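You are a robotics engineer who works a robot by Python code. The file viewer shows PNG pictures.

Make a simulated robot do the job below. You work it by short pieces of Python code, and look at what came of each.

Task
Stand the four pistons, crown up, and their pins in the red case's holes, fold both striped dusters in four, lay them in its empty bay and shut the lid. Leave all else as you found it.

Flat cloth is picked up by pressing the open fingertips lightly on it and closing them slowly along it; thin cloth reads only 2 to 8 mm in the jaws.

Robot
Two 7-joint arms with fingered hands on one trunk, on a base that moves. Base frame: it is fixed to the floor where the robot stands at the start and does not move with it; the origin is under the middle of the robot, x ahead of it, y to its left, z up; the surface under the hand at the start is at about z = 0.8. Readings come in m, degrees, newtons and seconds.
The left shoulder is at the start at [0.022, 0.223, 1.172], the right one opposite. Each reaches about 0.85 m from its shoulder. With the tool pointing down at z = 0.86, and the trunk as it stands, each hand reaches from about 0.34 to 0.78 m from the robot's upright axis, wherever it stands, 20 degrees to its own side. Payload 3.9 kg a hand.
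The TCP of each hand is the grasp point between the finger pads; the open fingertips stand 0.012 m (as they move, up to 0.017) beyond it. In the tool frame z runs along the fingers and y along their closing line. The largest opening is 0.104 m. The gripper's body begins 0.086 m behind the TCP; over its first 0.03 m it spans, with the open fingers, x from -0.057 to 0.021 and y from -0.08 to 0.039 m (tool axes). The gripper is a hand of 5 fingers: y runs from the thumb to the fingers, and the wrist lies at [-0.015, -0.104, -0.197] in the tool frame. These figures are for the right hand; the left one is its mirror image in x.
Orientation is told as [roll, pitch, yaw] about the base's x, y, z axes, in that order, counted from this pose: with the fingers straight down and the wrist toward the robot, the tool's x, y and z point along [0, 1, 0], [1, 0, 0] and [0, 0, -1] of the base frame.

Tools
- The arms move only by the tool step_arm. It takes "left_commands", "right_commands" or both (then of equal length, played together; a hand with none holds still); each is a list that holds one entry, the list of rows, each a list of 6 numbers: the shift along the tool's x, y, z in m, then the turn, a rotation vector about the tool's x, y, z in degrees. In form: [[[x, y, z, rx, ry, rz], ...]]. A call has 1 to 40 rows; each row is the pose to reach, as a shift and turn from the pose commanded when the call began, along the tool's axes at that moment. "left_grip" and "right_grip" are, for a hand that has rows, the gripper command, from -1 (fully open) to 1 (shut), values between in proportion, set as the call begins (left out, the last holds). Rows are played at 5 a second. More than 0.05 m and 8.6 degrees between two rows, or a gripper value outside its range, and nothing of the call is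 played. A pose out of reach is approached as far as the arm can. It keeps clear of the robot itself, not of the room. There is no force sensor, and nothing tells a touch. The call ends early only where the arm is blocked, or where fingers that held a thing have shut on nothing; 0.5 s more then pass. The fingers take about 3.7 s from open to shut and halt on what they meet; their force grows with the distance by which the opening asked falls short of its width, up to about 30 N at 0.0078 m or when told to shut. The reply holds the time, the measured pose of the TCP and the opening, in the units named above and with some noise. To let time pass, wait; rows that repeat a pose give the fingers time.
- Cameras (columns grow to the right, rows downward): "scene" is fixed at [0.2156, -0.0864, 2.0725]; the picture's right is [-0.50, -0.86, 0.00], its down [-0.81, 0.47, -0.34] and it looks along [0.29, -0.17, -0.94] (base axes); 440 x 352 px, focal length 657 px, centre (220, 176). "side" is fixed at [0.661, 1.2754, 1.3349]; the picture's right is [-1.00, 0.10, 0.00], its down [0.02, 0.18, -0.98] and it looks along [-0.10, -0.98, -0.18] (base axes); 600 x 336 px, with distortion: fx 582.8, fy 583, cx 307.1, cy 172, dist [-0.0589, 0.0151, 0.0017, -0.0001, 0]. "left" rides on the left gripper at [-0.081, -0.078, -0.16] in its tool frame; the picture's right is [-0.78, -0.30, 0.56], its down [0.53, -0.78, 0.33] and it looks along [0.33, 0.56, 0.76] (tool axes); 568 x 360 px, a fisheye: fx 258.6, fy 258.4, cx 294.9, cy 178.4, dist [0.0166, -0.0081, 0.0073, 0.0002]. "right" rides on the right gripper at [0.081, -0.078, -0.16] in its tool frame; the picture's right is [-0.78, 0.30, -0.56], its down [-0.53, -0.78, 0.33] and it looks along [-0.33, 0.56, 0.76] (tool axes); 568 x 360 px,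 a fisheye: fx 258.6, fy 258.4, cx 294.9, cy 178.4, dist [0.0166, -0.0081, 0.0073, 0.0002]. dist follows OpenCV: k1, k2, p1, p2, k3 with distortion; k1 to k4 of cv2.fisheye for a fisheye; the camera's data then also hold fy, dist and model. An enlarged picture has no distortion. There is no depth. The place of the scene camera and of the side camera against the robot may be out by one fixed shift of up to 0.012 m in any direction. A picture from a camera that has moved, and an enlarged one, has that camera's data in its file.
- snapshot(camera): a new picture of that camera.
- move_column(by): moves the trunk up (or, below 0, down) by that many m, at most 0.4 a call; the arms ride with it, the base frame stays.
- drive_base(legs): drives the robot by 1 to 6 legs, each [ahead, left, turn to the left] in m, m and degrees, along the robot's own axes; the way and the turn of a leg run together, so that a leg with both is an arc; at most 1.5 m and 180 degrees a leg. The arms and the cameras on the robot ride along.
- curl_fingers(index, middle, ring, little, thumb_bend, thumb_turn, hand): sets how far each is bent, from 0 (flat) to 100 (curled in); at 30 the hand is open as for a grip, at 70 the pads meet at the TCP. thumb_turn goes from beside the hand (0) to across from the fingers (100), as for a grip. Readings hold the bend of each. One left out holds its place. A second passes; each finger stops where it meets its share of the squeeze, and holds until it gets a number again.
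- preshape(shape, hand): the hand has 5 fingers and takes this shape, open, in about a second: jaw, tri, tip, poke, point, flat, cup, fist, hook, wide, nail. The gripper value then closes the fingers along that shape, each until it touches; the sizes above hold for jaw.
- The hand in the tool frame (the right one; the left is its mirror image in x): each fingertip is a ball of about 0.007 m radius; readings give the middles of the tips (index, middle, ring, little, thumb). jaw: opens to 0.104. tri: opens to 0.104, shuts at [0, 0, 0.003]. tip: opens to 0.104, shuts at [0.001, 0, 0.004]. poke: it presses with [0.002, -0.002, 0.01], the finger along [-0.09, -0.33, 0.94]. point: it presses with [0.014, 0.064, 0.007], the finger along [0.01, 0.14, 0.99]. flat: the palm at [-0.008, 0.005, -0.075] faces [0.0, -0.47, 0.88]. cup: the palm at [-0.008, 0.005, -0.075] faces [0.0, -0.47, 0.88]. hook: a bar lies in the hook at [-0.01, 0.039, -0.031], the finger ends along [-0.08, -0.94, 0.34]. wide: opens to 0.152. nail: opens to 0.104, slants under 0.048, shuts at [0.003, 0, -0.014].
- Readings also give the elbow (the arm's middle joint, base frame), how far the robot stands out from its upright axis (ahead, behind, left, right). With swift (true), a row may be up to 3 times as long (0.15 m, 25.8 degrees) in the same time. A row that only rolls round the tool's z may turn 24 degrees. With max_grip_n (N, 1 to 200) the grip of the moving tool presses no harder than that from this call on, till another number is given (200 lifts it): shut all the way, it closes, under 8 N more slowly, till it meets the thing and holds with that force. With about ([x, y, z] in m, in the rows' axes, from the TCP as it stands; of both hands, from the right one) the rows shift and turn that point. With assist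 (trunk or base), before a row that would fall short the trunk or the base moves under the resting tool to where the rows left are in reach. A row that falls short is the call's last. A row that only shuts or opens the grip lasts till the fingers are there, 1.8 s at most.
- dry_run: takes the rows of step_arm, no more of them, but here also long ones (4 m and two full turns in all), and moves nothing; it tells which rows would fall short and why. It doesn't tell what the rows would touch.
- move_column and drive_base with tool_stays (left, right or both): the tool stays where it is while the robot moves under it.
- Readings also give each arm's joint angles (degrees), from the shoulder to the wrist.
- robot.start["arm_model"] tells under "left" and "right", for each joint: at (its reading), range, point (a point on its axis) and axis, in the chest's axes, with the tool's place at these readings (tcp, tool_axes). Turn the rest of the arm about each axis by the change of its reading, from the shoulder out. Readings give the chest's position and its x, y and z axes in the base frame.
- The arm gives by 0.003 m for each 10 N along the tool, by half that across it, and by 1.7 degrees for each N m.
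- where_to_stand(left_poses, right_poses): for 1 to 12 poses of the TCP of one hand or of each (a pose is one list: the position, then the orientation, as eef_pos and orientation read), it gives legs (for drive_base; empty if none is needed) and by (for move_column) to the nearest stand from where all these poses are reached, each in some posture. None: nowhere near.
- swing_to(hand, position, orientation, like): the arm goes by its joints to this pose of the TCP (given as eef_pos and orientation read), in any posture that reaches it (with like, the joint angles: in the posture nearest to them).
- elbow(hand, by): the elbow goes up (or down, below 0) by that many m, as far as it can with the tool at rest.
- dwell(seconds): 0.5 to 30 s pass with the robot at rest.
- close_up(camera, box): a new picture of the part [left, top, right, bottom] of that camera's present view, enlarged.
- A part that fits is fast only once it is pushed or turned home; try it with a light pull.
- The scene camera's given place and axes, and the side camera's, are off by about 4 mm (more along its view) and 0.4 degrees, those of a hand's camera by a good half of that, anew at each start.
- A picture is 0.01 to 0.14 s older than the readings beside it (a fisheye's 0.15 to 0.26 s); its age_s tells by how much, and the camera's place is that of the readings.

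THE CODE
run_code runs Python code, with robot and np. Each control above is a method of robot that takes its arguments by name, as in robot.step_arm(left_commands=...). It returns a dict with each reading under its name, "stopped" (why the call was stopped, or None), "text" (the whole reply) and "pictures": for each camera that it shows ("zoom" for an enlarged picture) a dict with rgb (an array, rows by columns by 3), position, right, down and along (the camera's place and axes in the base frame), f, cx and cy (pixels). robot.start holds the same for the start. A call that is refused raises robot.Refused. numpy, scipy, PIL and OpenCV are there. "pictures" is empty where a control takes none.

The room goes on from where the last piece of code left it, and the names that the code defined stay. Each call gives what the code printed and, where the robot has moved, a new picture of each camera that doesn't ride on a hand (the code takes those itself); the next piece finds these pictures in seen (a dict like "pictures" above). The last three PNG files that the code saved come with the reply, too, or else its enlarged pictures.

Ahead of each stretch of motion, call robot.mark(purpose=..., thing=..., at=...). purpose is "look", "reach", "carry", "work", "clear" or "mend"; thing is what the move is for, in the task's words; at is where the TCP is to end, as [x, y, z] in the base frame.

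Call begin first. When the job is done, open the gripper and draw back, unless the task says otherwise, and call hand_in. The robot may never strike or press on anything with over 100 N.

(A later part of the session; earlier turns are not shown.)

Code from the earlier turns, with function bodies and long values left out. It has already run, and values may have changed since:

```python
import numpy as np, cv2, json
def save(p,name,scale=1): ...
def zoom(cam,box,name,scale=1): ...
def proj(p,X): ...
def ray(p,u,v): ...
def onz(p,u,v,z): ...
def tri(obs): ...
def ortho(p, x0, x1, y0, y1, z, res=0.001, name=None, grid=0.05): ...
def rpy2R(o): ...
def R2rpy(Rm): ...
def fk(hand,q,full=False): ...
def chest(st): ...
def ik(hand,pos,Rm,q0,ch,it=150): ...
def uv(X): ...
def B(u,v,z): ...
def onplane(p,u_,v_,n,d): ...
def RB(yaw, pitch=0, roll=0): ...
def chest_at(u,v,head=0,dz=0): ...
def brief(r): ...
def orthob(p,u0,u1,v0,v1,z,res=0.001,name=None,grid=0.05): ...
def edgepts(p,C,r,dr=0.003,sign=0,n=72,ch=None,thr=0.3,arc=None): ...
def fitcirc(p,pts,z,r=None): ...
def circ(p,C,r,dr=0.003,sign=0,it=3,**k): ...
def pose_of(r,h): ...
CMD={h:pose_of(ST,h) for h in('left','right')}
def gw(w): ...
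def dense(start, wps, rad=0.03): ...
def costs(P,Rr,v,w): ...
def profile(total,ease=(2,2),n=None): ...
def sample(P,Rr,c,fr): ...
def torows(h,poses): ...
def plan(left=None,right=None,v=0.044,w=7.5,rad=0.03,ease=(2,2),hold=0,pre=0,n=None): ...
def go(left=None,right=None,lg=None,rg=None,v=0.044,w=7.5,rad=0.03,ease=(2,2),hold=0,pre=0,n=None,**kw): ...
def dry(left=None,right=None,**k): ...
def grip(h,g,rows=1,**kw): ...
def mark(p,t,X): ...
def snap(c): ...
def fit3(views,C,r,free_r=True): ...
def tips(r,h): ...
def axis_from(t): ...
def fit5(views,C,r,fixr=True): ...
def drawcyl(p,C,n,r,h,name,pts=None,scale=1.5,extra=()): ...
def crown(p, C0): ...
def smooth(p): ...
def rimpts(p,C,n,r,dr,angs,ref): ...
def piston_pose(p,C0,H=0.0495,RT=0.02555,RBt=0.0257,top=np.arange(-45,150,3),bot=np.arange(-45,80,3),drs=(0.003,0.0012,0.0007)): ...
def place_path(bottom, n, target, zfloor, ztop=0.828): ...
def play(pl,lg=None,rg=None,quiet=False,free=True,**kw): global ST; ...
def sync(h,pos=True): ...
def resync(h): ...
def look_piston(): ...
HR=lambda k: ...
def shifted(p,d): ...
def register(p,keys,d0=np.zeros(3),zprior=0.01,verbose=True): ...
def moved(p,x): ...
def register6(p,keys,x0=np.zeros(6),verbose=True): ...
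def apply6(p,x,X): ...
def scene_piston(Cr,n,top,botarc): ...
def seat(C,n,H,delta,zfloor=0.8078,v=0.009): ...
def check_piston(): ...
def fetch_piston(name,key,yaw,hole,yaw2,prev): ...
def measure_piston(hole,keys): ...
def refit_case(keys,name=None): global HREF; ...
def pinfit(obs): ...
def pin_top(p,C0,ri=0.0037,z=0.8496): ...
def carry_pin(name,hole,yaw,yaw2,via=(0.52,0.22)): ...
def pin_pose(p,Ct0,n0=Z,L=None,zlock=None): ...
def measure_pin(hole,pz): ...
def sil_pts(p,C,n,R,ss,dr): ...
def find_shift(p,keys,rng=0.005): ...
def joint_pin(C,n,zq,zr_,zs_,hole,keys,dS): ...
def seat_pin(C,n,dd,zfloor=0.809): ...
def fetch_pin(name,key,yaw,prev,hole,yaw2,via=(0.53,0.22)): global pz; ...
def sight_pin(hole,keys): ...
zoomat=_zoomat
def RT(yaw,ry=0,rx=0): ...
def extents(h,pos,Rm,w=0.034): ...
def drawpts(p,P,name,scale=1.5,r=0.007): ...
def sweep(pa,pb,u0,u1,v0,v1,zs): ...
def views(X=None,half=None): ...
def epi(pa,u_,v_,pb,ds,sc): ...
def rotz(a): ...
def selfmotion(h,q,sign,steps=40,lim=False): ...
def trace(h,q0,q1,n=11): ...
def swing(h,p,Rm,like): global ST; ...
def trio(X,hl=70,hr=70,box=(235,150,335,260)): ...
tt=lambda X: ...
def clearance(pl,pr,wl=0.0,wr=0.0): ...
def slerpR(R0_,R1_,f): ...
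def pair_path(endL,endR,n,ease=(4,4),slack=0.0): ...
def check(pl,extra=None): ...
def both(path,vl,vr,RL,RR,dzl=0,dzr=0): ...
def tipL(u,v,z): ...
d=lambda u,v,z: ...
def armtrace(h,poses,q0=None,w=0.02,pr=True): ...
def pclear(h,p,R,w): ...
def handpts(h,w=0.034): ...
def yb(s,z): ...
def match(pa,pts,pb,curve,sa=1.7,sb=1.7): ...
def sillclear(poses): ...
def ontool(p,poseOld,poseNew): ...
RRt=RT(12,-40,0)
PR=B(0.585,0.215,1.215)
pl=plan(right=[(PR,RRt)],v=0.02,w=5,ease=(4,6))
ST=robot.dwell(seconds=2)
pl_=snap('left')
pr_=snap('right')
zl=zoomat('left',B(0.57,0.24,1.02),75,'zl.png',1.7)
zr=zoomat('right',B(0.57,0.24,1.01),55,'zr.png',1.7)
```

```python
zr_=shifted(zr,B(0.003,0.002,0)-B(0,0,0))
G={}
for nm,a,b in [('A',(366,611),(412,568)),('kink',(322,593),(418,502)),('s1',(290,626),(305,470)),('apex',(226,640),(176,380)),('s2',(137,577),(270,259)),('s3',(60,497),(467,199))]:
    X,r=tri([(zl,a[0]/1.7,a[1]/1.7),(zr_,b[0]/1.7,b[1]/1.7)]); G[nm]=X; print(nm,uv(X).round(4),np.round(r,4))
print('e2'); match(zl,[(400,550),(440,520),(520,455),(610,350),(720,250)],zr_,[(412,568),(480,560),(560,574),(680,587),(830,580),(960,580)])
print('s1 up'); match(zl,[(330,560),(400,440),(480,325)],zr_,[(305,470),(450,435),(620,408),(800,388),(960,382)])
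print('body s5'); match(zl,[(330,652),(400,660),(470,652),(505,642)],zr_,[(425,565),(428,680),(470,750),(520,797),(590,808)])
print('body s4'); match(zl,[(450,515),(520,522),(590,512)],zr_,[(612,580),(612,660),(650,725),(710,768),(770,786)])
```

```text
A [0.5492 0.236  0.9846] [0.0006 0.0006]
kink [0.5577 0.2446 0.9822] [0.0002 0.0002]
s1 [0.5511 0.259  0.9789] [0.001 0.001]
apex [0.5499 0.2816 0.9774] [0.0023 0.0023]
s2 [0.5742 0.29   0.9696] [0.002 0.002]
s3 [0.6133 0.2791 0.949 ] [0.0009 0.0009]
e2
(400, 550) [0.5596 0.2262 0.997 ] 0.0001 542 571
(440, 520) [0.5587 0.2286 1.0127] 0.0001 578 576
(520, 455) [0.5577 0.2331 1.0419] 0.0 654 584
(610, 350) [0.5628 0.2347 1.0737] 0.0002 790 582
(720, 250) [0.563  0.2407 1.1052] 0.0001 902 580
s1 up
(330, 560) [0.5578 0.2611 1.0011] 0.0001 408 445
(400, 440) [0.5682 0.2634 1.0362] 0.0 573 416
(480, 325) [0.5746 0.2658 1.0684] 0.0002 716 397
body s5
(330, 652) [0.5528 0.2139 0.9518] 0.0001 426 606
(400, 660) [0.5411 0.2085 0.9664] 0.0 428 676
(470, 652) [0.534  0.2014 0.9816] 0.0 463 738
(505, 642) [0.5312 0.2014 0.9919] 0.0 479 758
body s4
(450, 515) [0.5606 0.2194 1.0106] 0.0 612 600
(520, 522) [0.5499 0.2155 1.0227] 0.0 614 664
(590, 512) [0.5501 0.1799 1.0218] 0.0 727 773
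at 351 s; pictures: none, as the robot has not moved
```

```python
for P,yaw,ry in [(B(0.56,0.21,1.21),120,10),(B(0.56,0.21,1.21),140,10),(B(0.53,0.21,1.19),150,15),(B(0.53,0.21,1.19),140,30)]:
    print(uv(P).round(2),yaw,ry); q=armtrace('right',[(P,RT(60,-10,0)),(P,RT(yaw,ry,0))],w=0)
armtrace('right',[(B(0.56,0.21,1.21),RT(60,-10,0)),(B(0.53,0.21,1.19),RT(140,10,0)),(B(0.60,0.16,1.10),RT(95,0,-15)),(B(0.64,0.16,1.07),RT(90,0,-15)),(B(0.47,0.16,0.91),RT(90,0,-15)),(B(0.59,0.16,0.825),RT(90,0,-15))],w=0)
for yaw in (-15,-30,-45):
    Rl=RT(yaw,-68,0); P=B(0.56,0.27,0.98); print('left',yaw); armtrace('left',[(P-Rl[:,2]*0.1,Rl),(P,Rl)],w=0.03)
```

```text
[0.56 0.21 1.21] 120 10
[0.56 0.21 1.21] e 0.0002 q [127, 35, -93, 98, 108, -66, 4] elb [ 0.36 -0.13  1.33] hand [0.405 0.08  1.199] [0.614 0.26  1.457]
[0.56 0.21 1.21] e 0.0002 q [112, 14, -81, 50, 138, -109, -62] elb [ 0.43 -0.02  1.28] hand [0.533 0.094 1.199] [0.704 0.273 1.451]
[0.56 0.21 1.21] 140 10
[0.56 0.21 1.21] e 0.0002 q [127, 35, -93, 98, 108, -66, 4] elb [ 0.36 -0.13  1.33] hand [0.405 0.08  1.199] [0.614 0.26  1.457]
[0.56 0.21 1.21] e 0.0188 q [125, 9, -112, 49, 160, -109, -89] elb [0.4  0.01 1.34] hand [0.527 0.099 1.199] [0.721 0.284 1.451]
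[0.53 0.21 1.19] 150 15
[0.53 0.21 1.19] e 0.0001 q [128, 38, -94, 106, 106, -64, 10] elb [ 0.35 -0.15  1.33] hand [0.375 0.08  1.179] [0.584 0.26  1.437]
[0.53 0.21 1.19] e 0.0191 q [126, 8, -114, 57, 160, -111, -94] elb [0.4  0.01 1.34] hand [0.497 0.118 1.18 ] [0.703 0.291 1.426]
[0.53 0.21 1.19] 140 30
[0.53 0.21 1.19] e 0.0001 q [128, 38, -94, 106, 106, -64, 10] elb [ 0.35 -0.15  1.33] hand [0.375 0.08  1.179] [0.584 0.26  1.437]
[0.53 0.21 1.19] e 0.0427 q [120, 9, -106, 57, 155, -112, -73] elb [0.42 0.01 1.32] hand [0.51  0.147 1.181] [0.731 0.298 1.403]
[0.56 0.21 1.21] e 0.0002 q [127, 35, -93, 98, 108, -66, 4] elb [ 0.36 -0.13  1.33] hand [0.405 0.08  1.199] [0.614 0.26  1.457]
[0.53 0.21 1.19] e 0.0 q [119, 12, -101, 55, 153, -111, -82] elb [ 0.41 -0.01  1.32] hand [0.497 0.099 1.179] [0.691 0.284 1.431]
[0.6  0.16 1.1 ] e 0.0 q [111, 40, -104, 79, 152, -66, -68] elb [ 0.38 -0.16  1.25] hand [ 0.508 -0.04   1.089] [0.678 0.193 1.313]
[0.64 0.16 1.07] e 0.0001 q [107, 37, -105, 71, 151, -63, -70] elb [ 0.39 -0.14  1.24] hand [ 0.537 -0.041  1.059] [0.705 0.19  1.283]
[0.47 0.16 0.91] e 0.0 q [100, 55, -118, 114, 136, -31, -68] elb [ 0.32 -0.22  1.19] hand [ 0.367 -0.041  0.899] [0.535 0.19  1.123]
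[0.59  0.16  0.825] e 0.0 q [82, 39, -107, 78, 147, -44, -88] elb [ 0.38 -0.15  1.12] hand [ 0.487 -0.041  0.814] [0.655 0.19  1.038]
left -15
[0.584 0.36  1.017] e 0.0 q [72, 59, -80, 102, -41, 26, -169] elb [0.3  0.76 1.11] hand [0.482 0.34  0.981] [0.646 0.618 1.176]
[0.56 0.27 0.98] e 0.0 q [78, 50, -95, 107, -51, 8, -159] elb [0.34 0.72 1.11] hand [0.458 0.25  0.944] [0.622 0.529 1.139]
left -30
[0.606 0.35  1.017] e 0.0 q [56, 41, -48, 81, -57, 60, -170] elb [0.34 0.69 1.03] hand [0.56  0.326 0.981] [0.685 0.615 1.176]
[0.56 0.27 0.98] e 0.0 q [52, 39, -54, 94, -65, 46, -163] elb [0.33 0.68 1.01] hand [0.514 0.246 0.944] [0.639 0.535 1.139]
left -45
[0.626 0.336 1.017] e 0.0182 q [53, 14, -13, 62, -87, 96, -170] elb [0.38 0.56 0.99] hand [0.602 0.308 0.981] [0.735 0.592 1.176]
[0.56 0.27 0.98] e 0.0 q [41, 9, -14, 78, -91, 92, -168] elb [0.34 0.53 0.93] hand [0.536 0.242 0.944] [0.67  0.527 1.139]
at 351 s; pictures: none, as the robot has not moved
```

```python
RRt=RT(100,-22,0); PR=B(0.565,0.215,1.215)
armtrace('right',[(PR,RRt)],w=0)
pl=plan(right=[(PR,RRt)],v=0.02,w=6,ease=(5,8)); check(pl)
mark('work','yellow duster: bring out the second corner',PR)
play(pl,free=False)
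pl_=snap('left'); save(pl_,'l.png',2); pr_=snap('right'); save(pr_,'r.png',2)
zl=zoomat('left',B(0.57,0.24,1.02),75,'zl.png',1.5)
```

```text
[0.565 0.215 1.215] e 0.0 q [119, 36, -85, 92, 122, -68, -47] elb [ 0.37 -0.14  1.3 ] hand [0.422 0.052 1.204] [0.597 0.256 1.453]
min clearance 0.155
every row is in reach
right 22 rows -> [0.5653 0.2154 1.2143] err mm [ 0.3  0.4 -0.7] deg [-0.3  0.2 -0. ] w 0.0 q [118, 35, -84, 92, 121, -68, -46]
at 360 s; pictures: scene, side, l.png, r.png, zl.png
```

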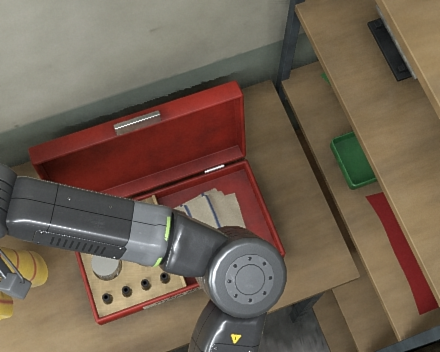

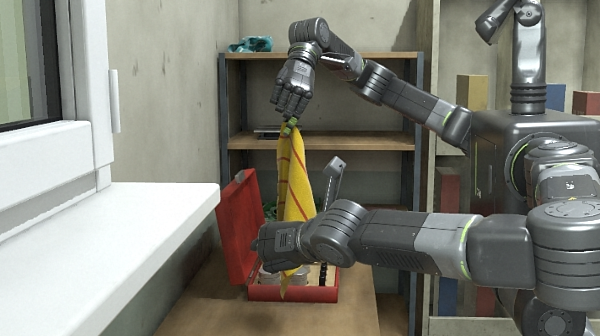

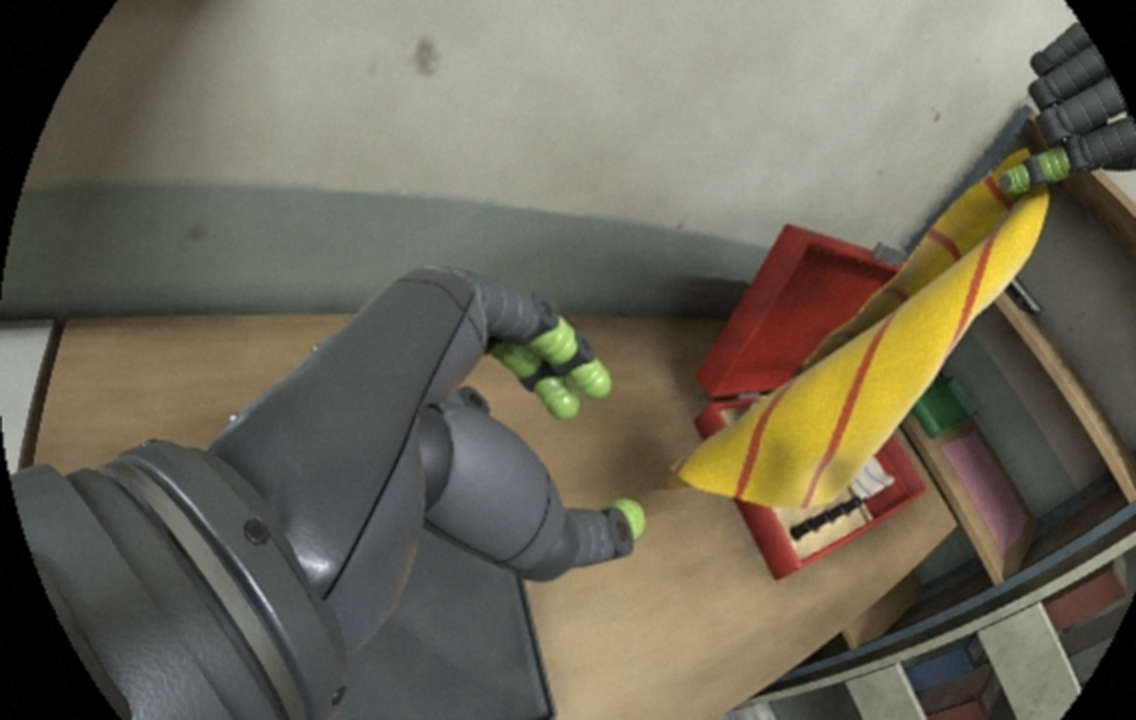

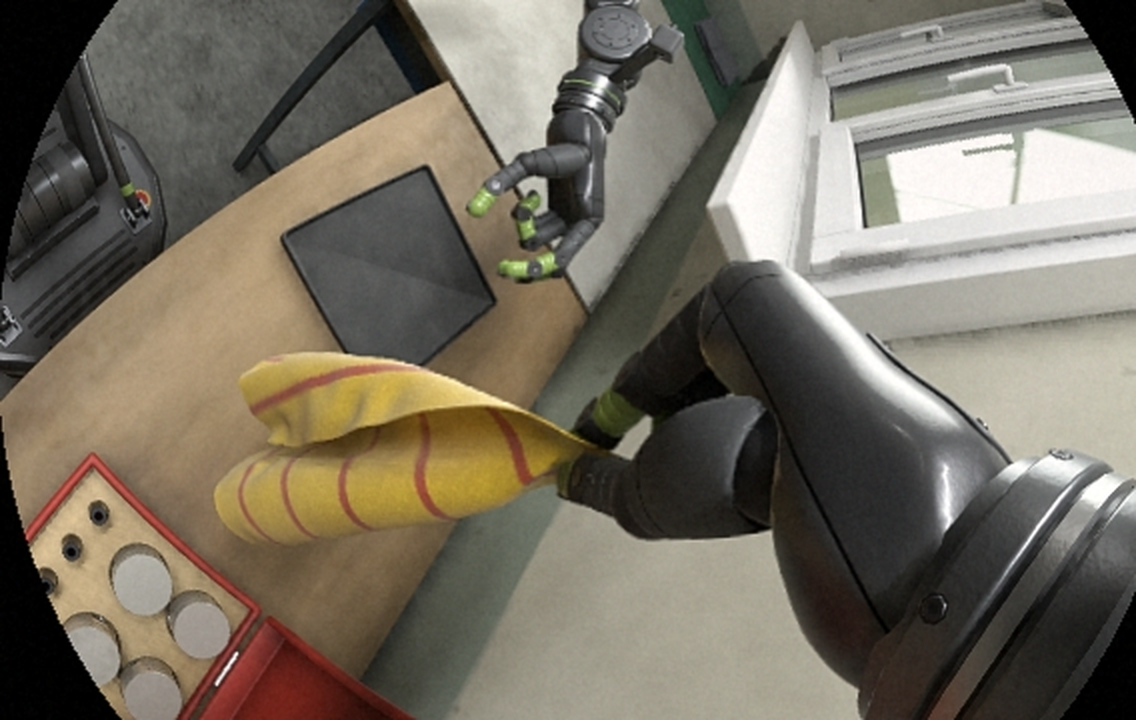

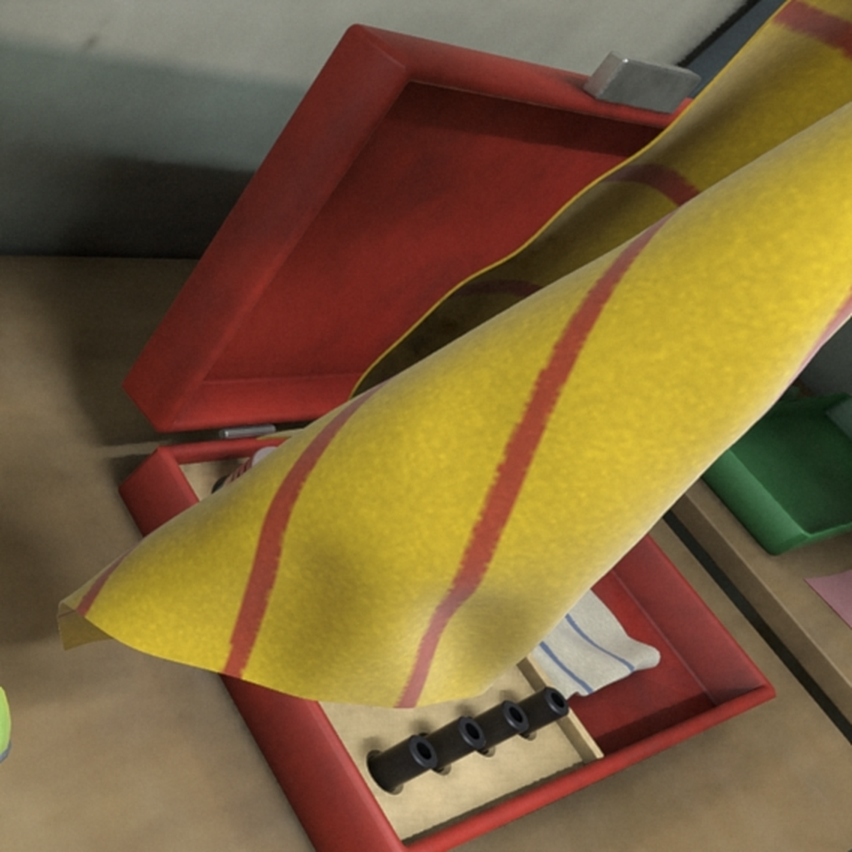

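```python
zb=zoomat('scene',B(0.58,0.20,1.0),45,'zb.png',1.8)
zs=zoomat('side',B(0.57,0.22,1.08),65,'zs.png',1.7)
zl=zoomat('left',B(0.58,0.22,1.08),85,'zl.png',1.7)
```

```text
at 360 s; pictures: zb.png, zs.png, zl.png
```

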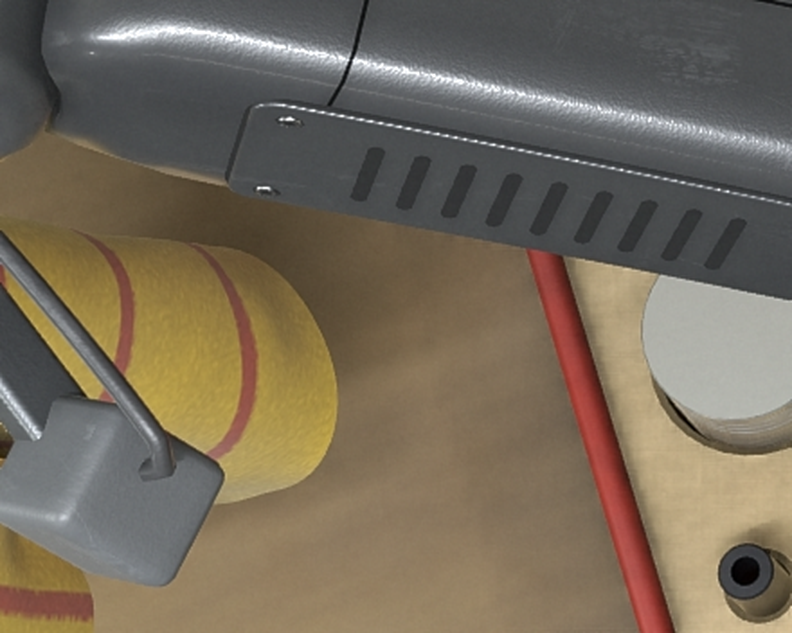

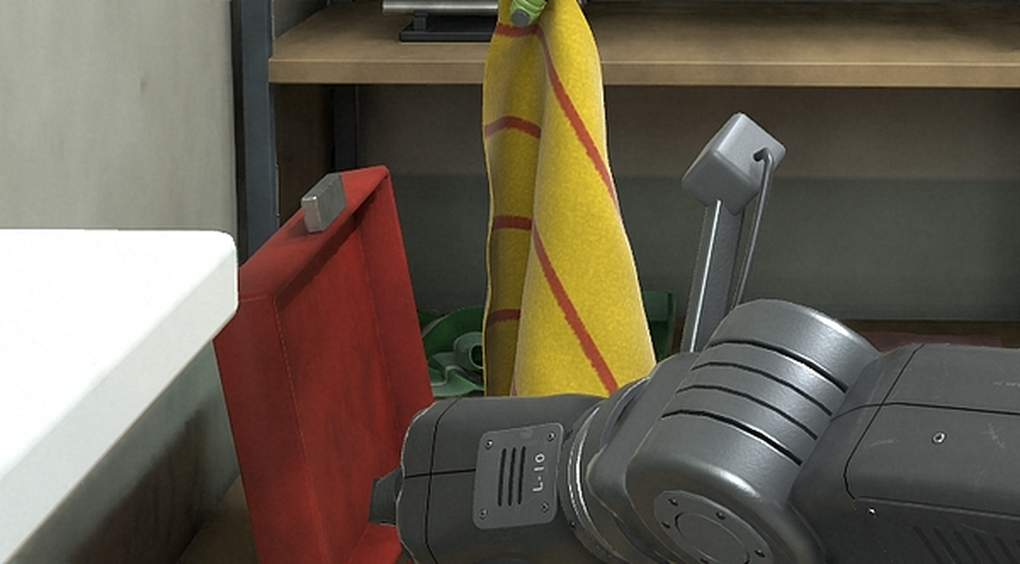

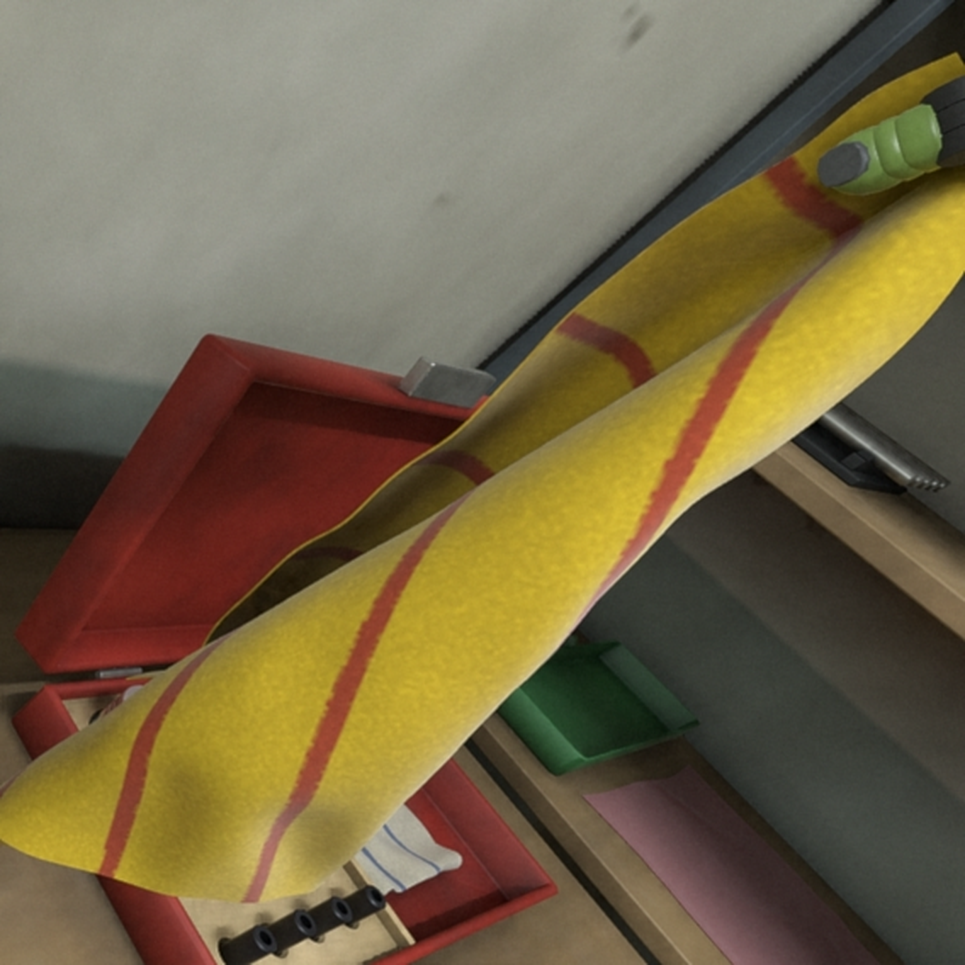

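```python
RRt=RT(128,-4,0); PR=B(0.555,0.215,1.205); RLa=RT(-12,-70,0)
armtrace('right',[(PR,RRt)],w=0); armtrace('left',[(B(0.595,0.365,1.005),RLa)],w=0.03)
pl=plan(right=[(PR,RRt)],left=[(B(0.595,0.365,1.005),RLa)],v=0.02,w=4,ease=(5,8)); check(pl); print(min(sillclear(pl['left'])[0]))
mark('reach','yellow duster: second corner',B(0.575,0.24,0.98))
play(pl,free=False,lg=gw(0.03))
zl=zoomat('left',B(0.57,0.23,1.0),70,'zl.png',1.7)
pr_=snap('right'); save(pr_,'r.png',2)
zs=zoomat('side',B(0.57,0.22,1.05),65,'zs.png',1.7)
```

```text
[0.555 0.215 1.205] e 0.0 q [113, 20, -81, 64, 138, -99, -72] elb [ 0.42 -0.06  1.29] hand [0.508 0.075 1.194] [0.67  0.272 1.453]
[0.595 0.365 1.005] e 0.0 q [65, 58, -74, 100, -43, 25, -169] elb [0.29 0.75 1.09] hand [0.483 0.347 0.967] [0.653 0.623 1.16 ]
min clearance 0.225
every row is in reach
0.069
left 15 rows -> [0.5955 0.3655 1.0049] err mm [ 0.5  0.5 -0.1] deg [ 0.3  0.1 -0.1] w 0.0296 q [58, 57, -64, 100, -52, 29, -163]
right 15 rows -> [0.5551 0.216  1.2049] err mm [ 0.1  1.  -0.1] deg [-0.1  0.2 -0.1] w 0.0 q [113, 20, -81, 64, 137, -99, -71]
at 365 s; pictures: scene, side, zl.png, r.png, zs.png
```

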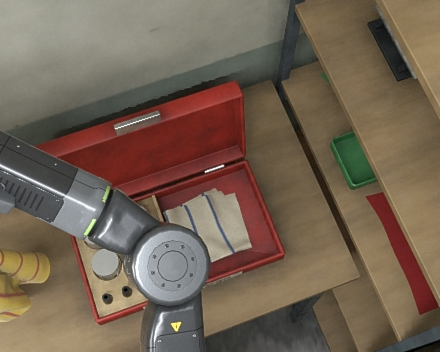

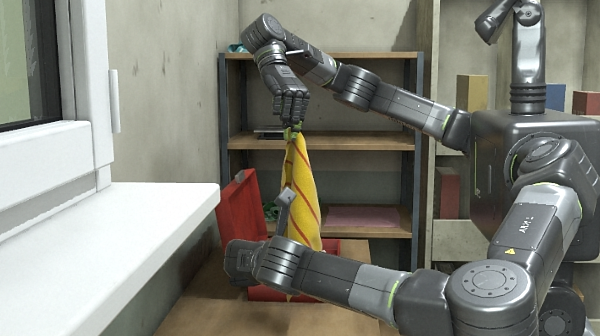

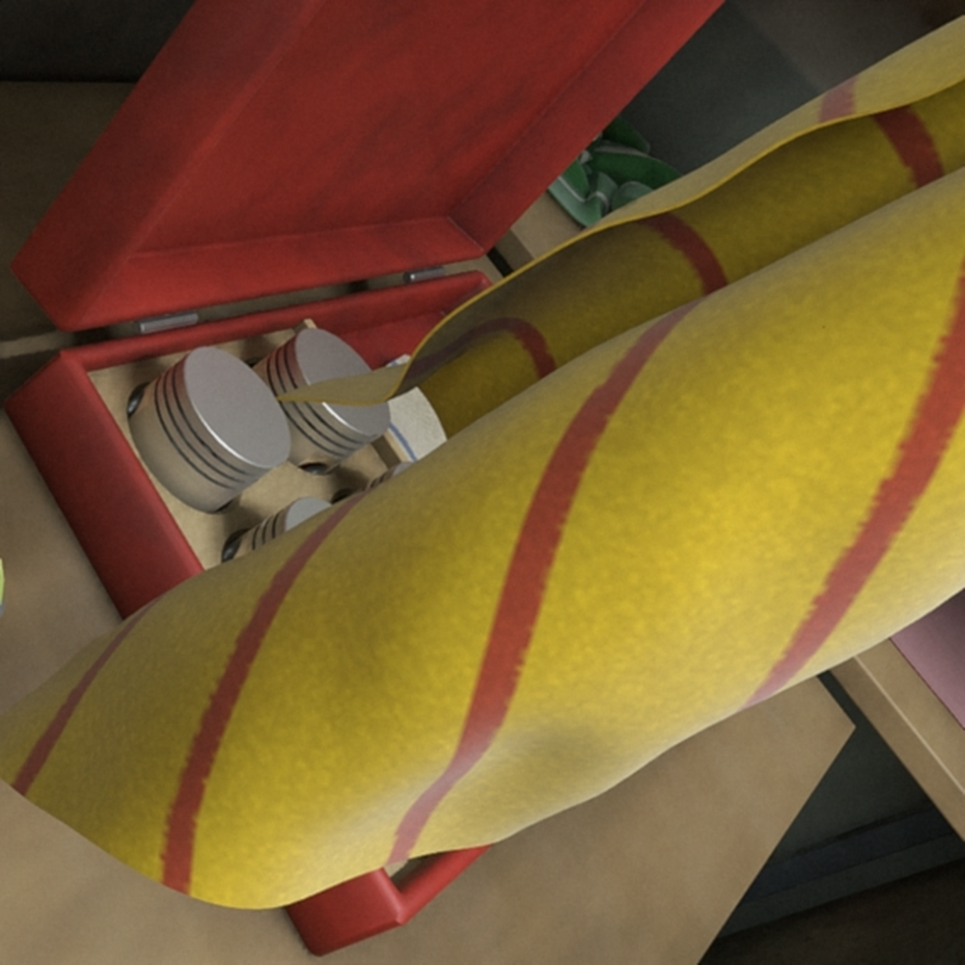

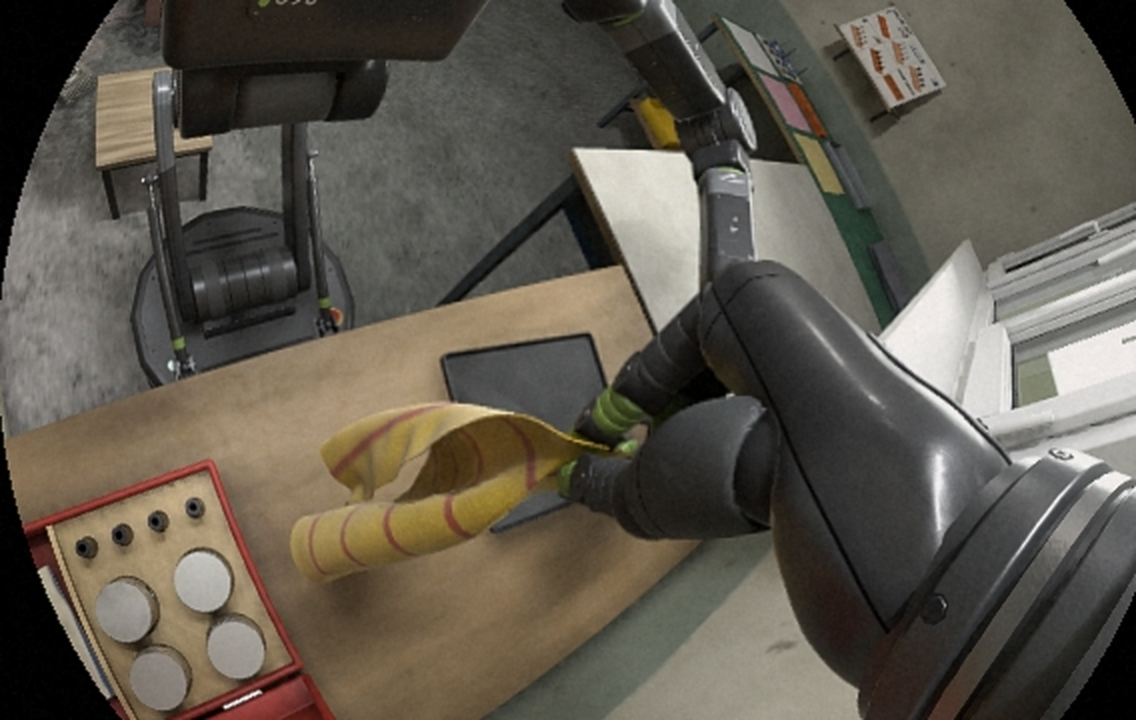

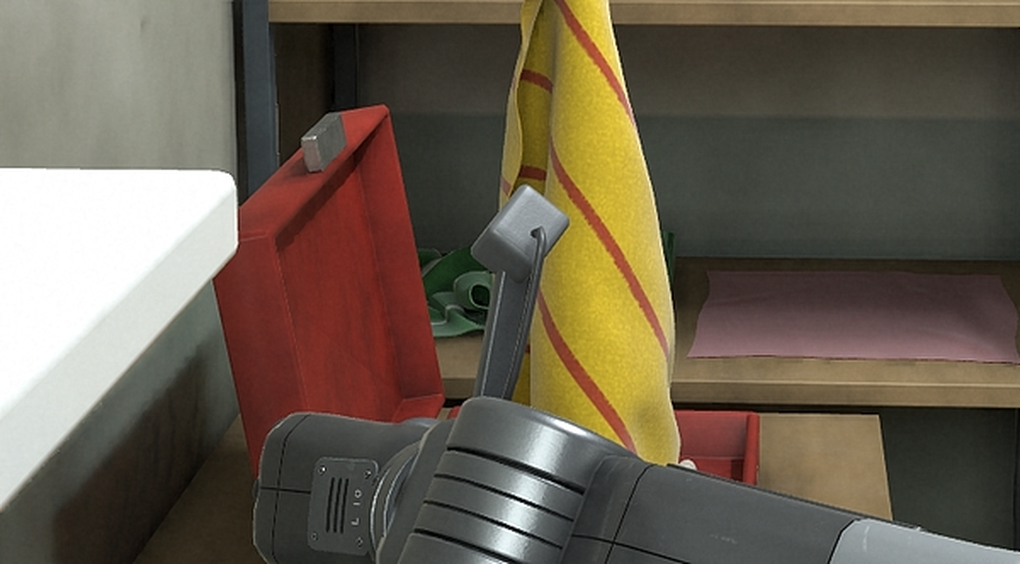

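```python
zl=zoomat('left',B(0.58,0.23,0.99),50,'zl.png',1.7)
zb=zoomat('scene',B(0.58,0.21,1.0),40,'zb.png',1.8)
zr=zoomat('right',B(0.58,0.22,0.99),40,'zr.png',1.5)
```

```text
at 365 s; pictures: zl.png, zb.png, zr.png
```

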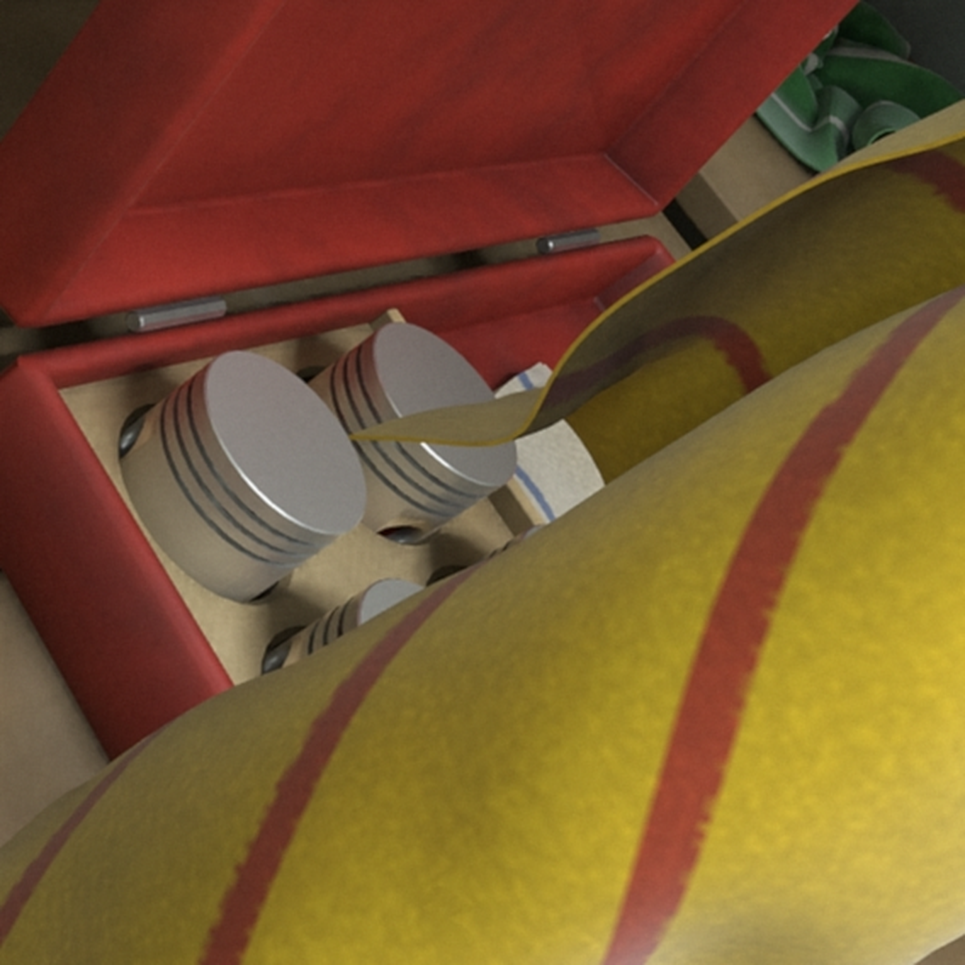

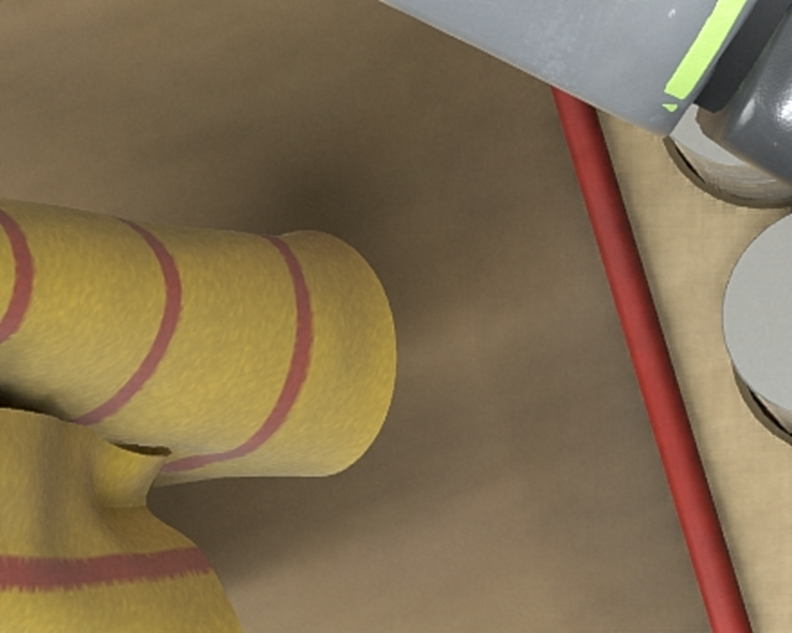

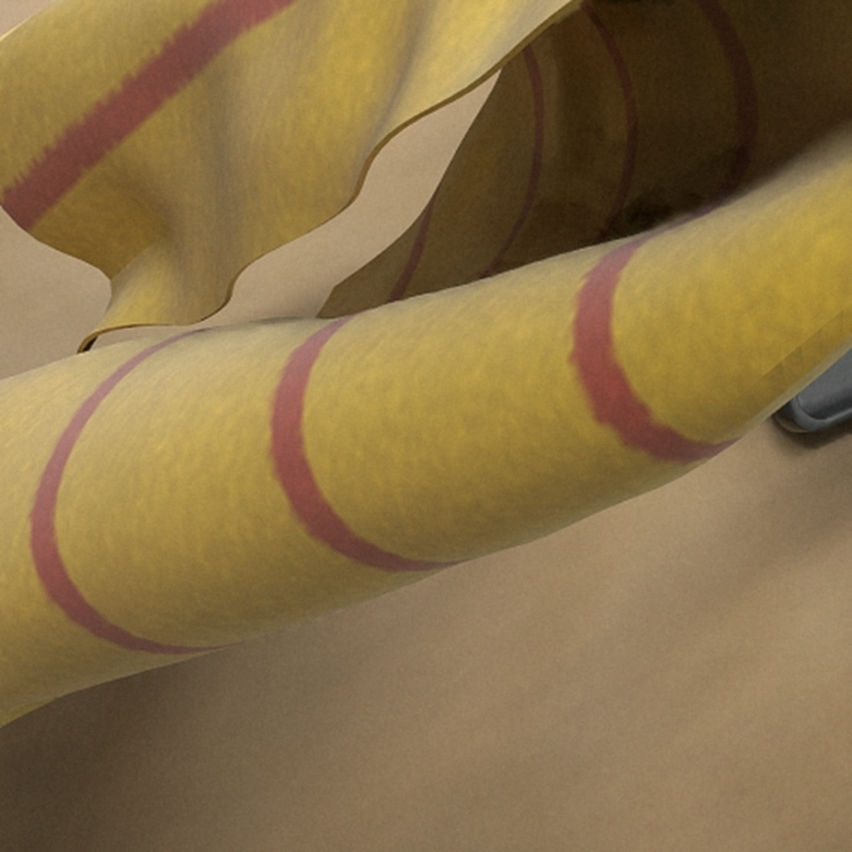

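```python
pR=pose_of(ST,'right'); pin=pR[0]+pR[1]@np.array([0,-0.002,0.004])
def bylen(p,x,y,L,sc=1.7):
    D=ray(p,x/sc,y/sc); ds=np.arange(0.15,0.45,0.0005); X=p['position']+ds[:,None]*D; e=np.abs(np.linalg.norm(X-pin,axis=1)-L); i=np.argmin(e+(ds<0.24)*1); return X[i]
for nm,(x,y),L in [('C',(350,438),0.238),('s5',(548,385),0.210),('s4',(930,150),0.163)]:
    for dl in(-0.004,0,0.004): print(nm,L+dl,uv(bylen(zl,x,y,L+dl)).round(4))
XC=bylen(zl,350,438,0.238); p,R=CMD['left']; print('in tool',R.T@(XC-p))
zlA=zl
```

```text
C 0.23399999999999999 [0.5909 0.2135 0.9695]
C 0.238 [0.5919 0.2071 0.9657]
C 0.242 [0.5929 0.2007 0.962 ]
s5 0.206 [0.582  0.2048 0.9967]
s5 0.21 [0.5829 0.1976 0.9934]
s5 0.214 [0.5838 0.1904 0.99  ]
s4 0.159 [0.5829 0.1723 1.0499]
s4 0.163 [0.5838 0.165  1.048 ]
s4 0.167 [0.5845 0.1583 1.0462]
in tool [-0.01615657  0.02981785  0.15917411]
at 365 s; pictures: none, as the robot has not moved
```

```python
Pc=B(0.588,0.192,0.979); RLb=RT(-14,-76,0)
pl=plan(left=[(Pc-RLb[:,2]*0.065,RLb)],v=0.03,ease=(1,3)); check(pl)
play(pl,lg=gw(0.024))
zl=zoomat('left',B(0.588,0.205,0.975),50,'zl.png',1.7)
pr_=snap('right'); save(pr_,'r.png',2)
```

```text
min clearance 0.166
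every row is in reach
left 6 rows -> [0.6036 0.2533 0.9946] err mm [ 0.3  0.1 -0.1] deg [ 0.2  0.1 -0. ] w 0.024 q [59, 42, -70, 96, -59, 20, -156]
at 367 s; pictures: scene, side, zl.png, r.png
```

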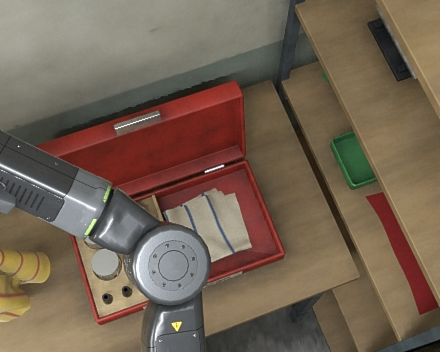

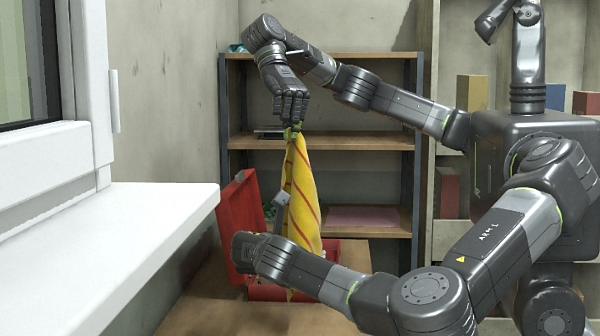

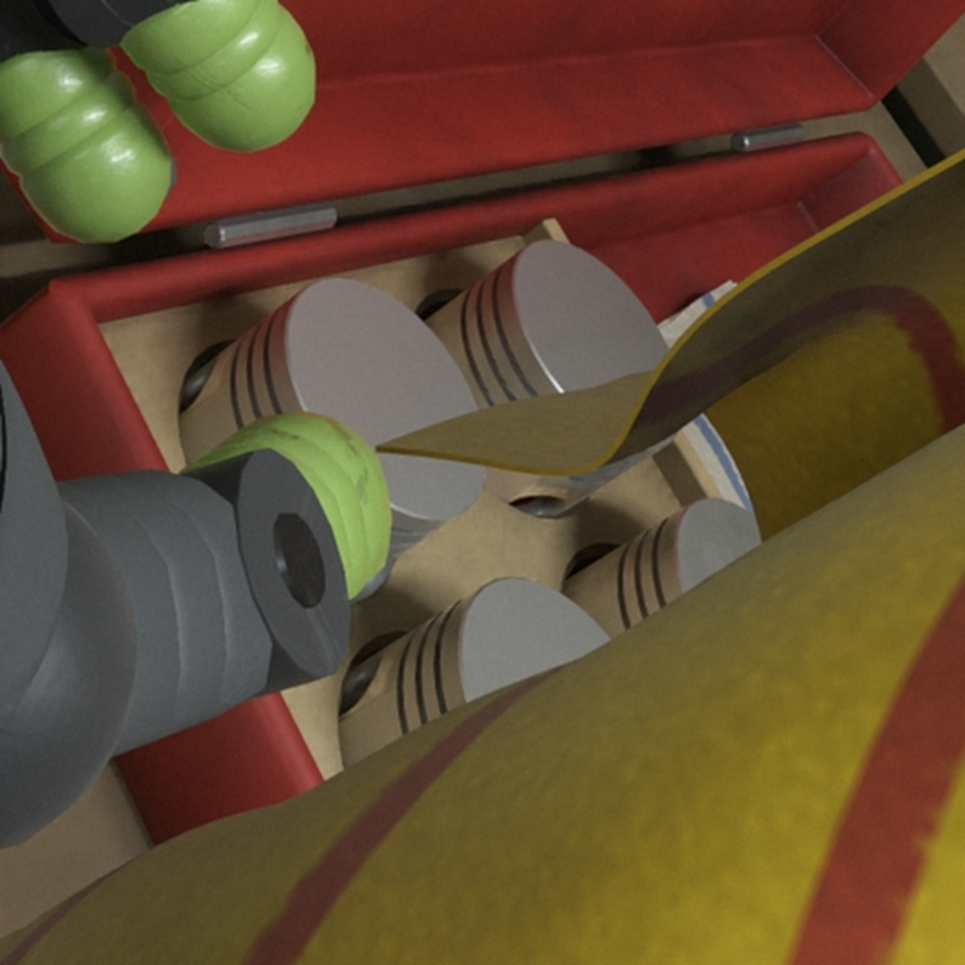

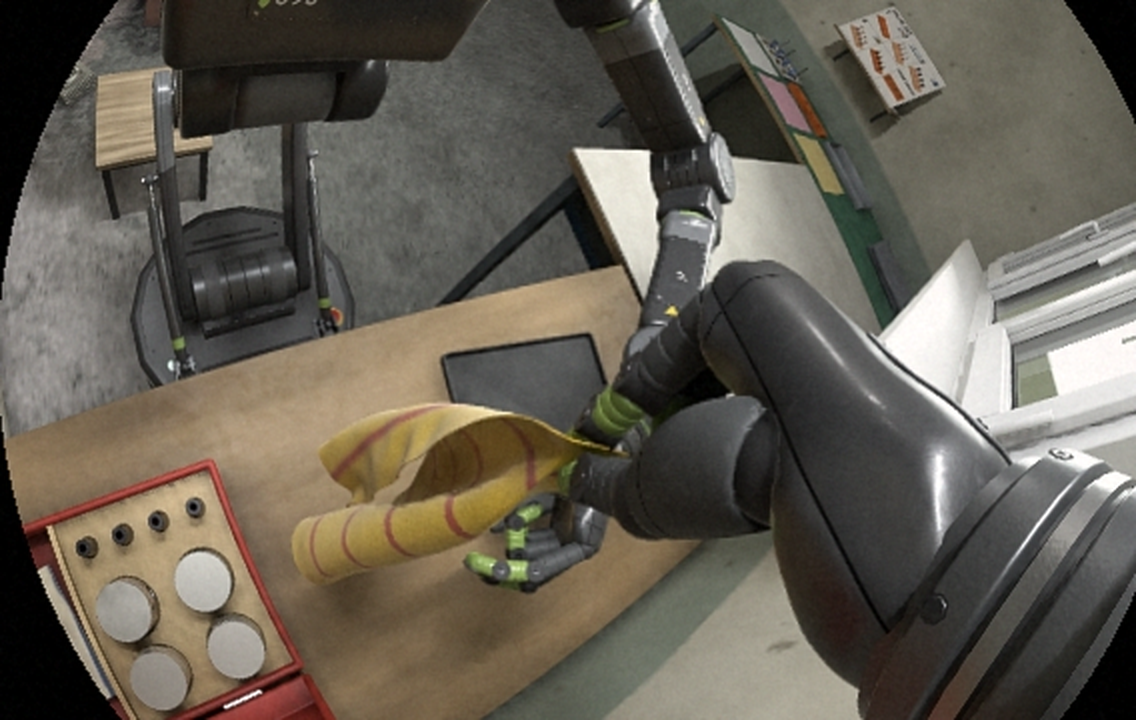

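```python
p,R=CMD['left']
for nm,a,b in [('C',(350,438),(376,449)),('bend',(512,437),(585,470)),('s5',(550,385),(648,395)),('e4x',(545,387),(652,372))]:
    X,r=tri([(zlA,a[0]/1.7,a[1]/1.7),(zl,b[0]/1.7,b[1]/1.7)]); print(nm,uv(X).round(4),np.round(r,4),'tool',(R.T@(X-p)).round(4),'len',np.linalg.norm(X-pin).round(4))
for L in (0.234,0.238,0.242): 
    D=ray(zl,376/1.7,449/1.7); ds=np.arange(0.15,0.35,0.0005); X=zl['position']+ds[:,None]*D; i=np.argmin(np.abs(np.linalg.norm(X-pin,axis=1)-L)); print(L,uv(X[i]).round(4),(R.T@(X[i]-p)).round(4))
zlB=zl
```

```text
C [0.5937 0.1988 0.9609] [0.0005 0.0005] tool [0.0195 0.0039 0.0617] len 0.2434
bend [0.5792 0.2056 0.9876] [0.0004 0.0004] tool [-0.0056 -0.0118  0.0522] len 0.2147
s5 [0.583  0.1973 0.9934] [0.0002 0.0002] tool [-0.0131 -0.0061  0.0577] len 0.2099
e4x [0.5876 0.1668 0.9781] [0.0008 0.0008] tool [-0.005   0.0057  0.0891] len 0.23
0.234 [0.5923 0.2106 0.9696] [ 0.0138 -0.0003  0.0487]
0.238 [0.5932 0.2055 0.9658] [0.0163 0.0018 0.0543]
0.242 [0.5939 0.2007 0.9622] [0.0187 0.0037 0.0595]
at 367 s; pictures: none, as the robot has not moved
```

```python
tg=p+R@np.array([-0.003,-0.003,0.064])
go(left=[(tg,R)],v=0.018,ease=(1,3),lg=gw(0.029))
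zl=zoomat('left',tg,50,'zl.png',1.7)
p,R=pose_of(ST,'left')
for y in(-0.005,0,0.005): print(y,(proj(zl,p+R@np.array([0,y,0.004]))*1.7).round(0))
```

```text
left 6 rows -> [0.5857 0.1934 0.9821] err mm [ 0.6  0.4 -0.1] deg [ 0.1  0.2 -0. ] w 0.0293 q [68, 37, -85, 98, -65, 6, -145]
-0.005 [522. 526.]
0 [503. 472.]
0.005 [485. 420.]
at 369 s; pictures: scene, side, zl.png
```

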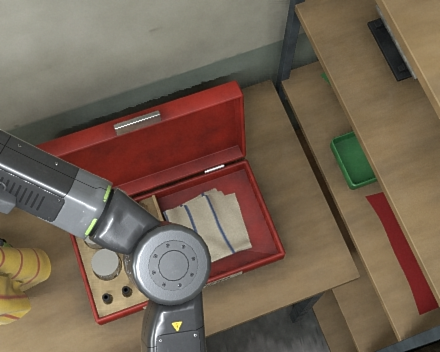

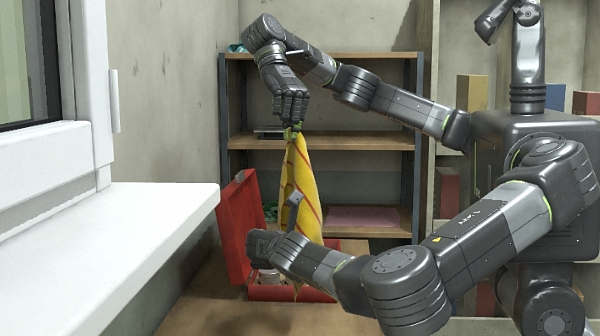

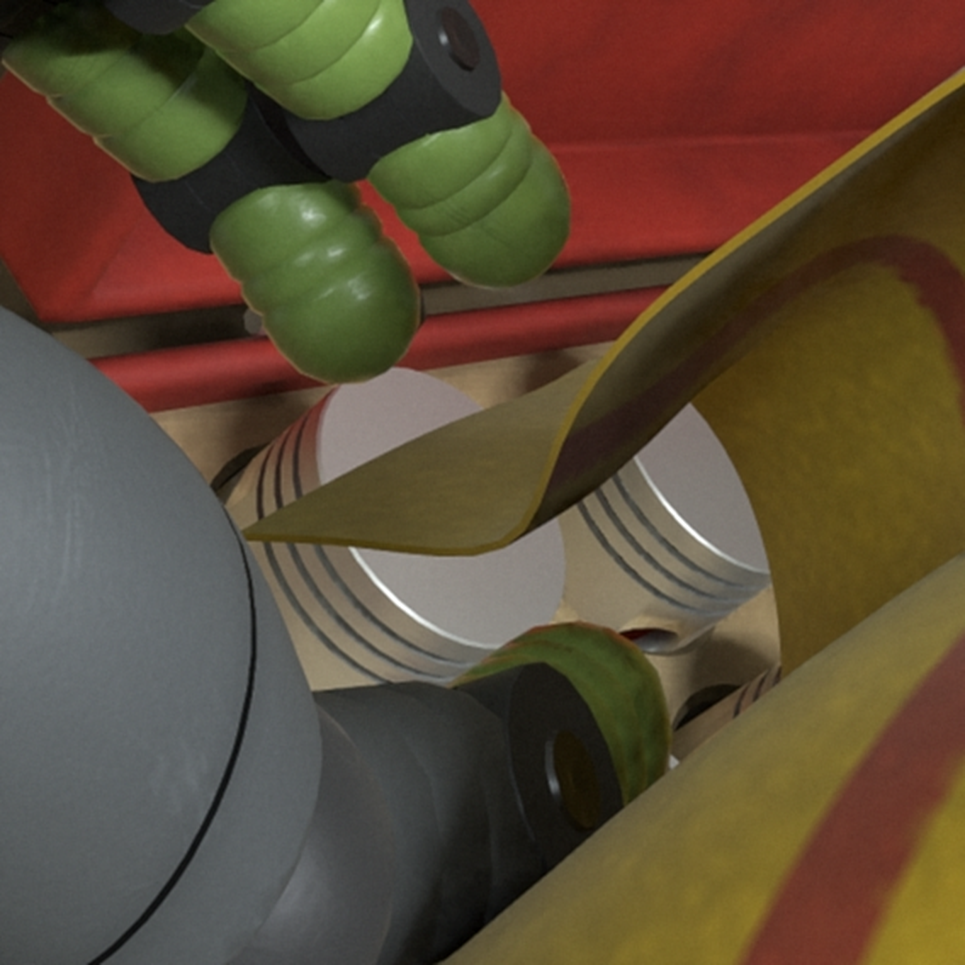

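```python
T3={}
for nm,a,b,c in [('C',(350,438),(376,449),(240,534)),('s5',(550,385),(648,395),(557,462))]:
    X,r=tri([(zlA,a[0]/1.7,a[1]/1.7),(zlB,b[0]/1.7,b[1]/1.7),(zl,c[0]/1.7,c[1]/1.7)]); T3[nm]=R.T@(X-p); print(nm,T3[nm].round(4),np.round(r,4))
if -0.014<T3['C'][2]<0.0 and T3['s5'][2]<-0.003:
    play({'left':[CMD['left']]*6},lg=1,max_grip_n=15,free=False)
    T=np.array(ST['left_fingertips']); print(T[[0,1,4]],np.linalg.norm(T[0]-T[4]),np.linalg.norm(T[1]-T[4]))
    zl=zoomat('left',tg,50,'zl.png',1.5)
```

```text
C [ 0.0228  0.0063 -0.0012] [0.0004 0.001  0.0011]
s5 [-0.0092 -0.0036 -0.0035] [0.0008 0.001  0.0017]
left 6 rows -> [0.5855 0.1934 0.9824] err mm [0.4 0.4 0.2] deg [ 0.1  0.2 -0. ] w 0.0 q [68, 37, -85, 98, -65, 6, -145]
[[-0.0079  0.0006  0.0048]
 [ 0.0082  0.0024  0.0052]
 [ 0.0015 -0.0092  0.0029]] 0.013711673858431726 0.01359190935814391
at 374 s; pictures: scene, side, zl.png
```

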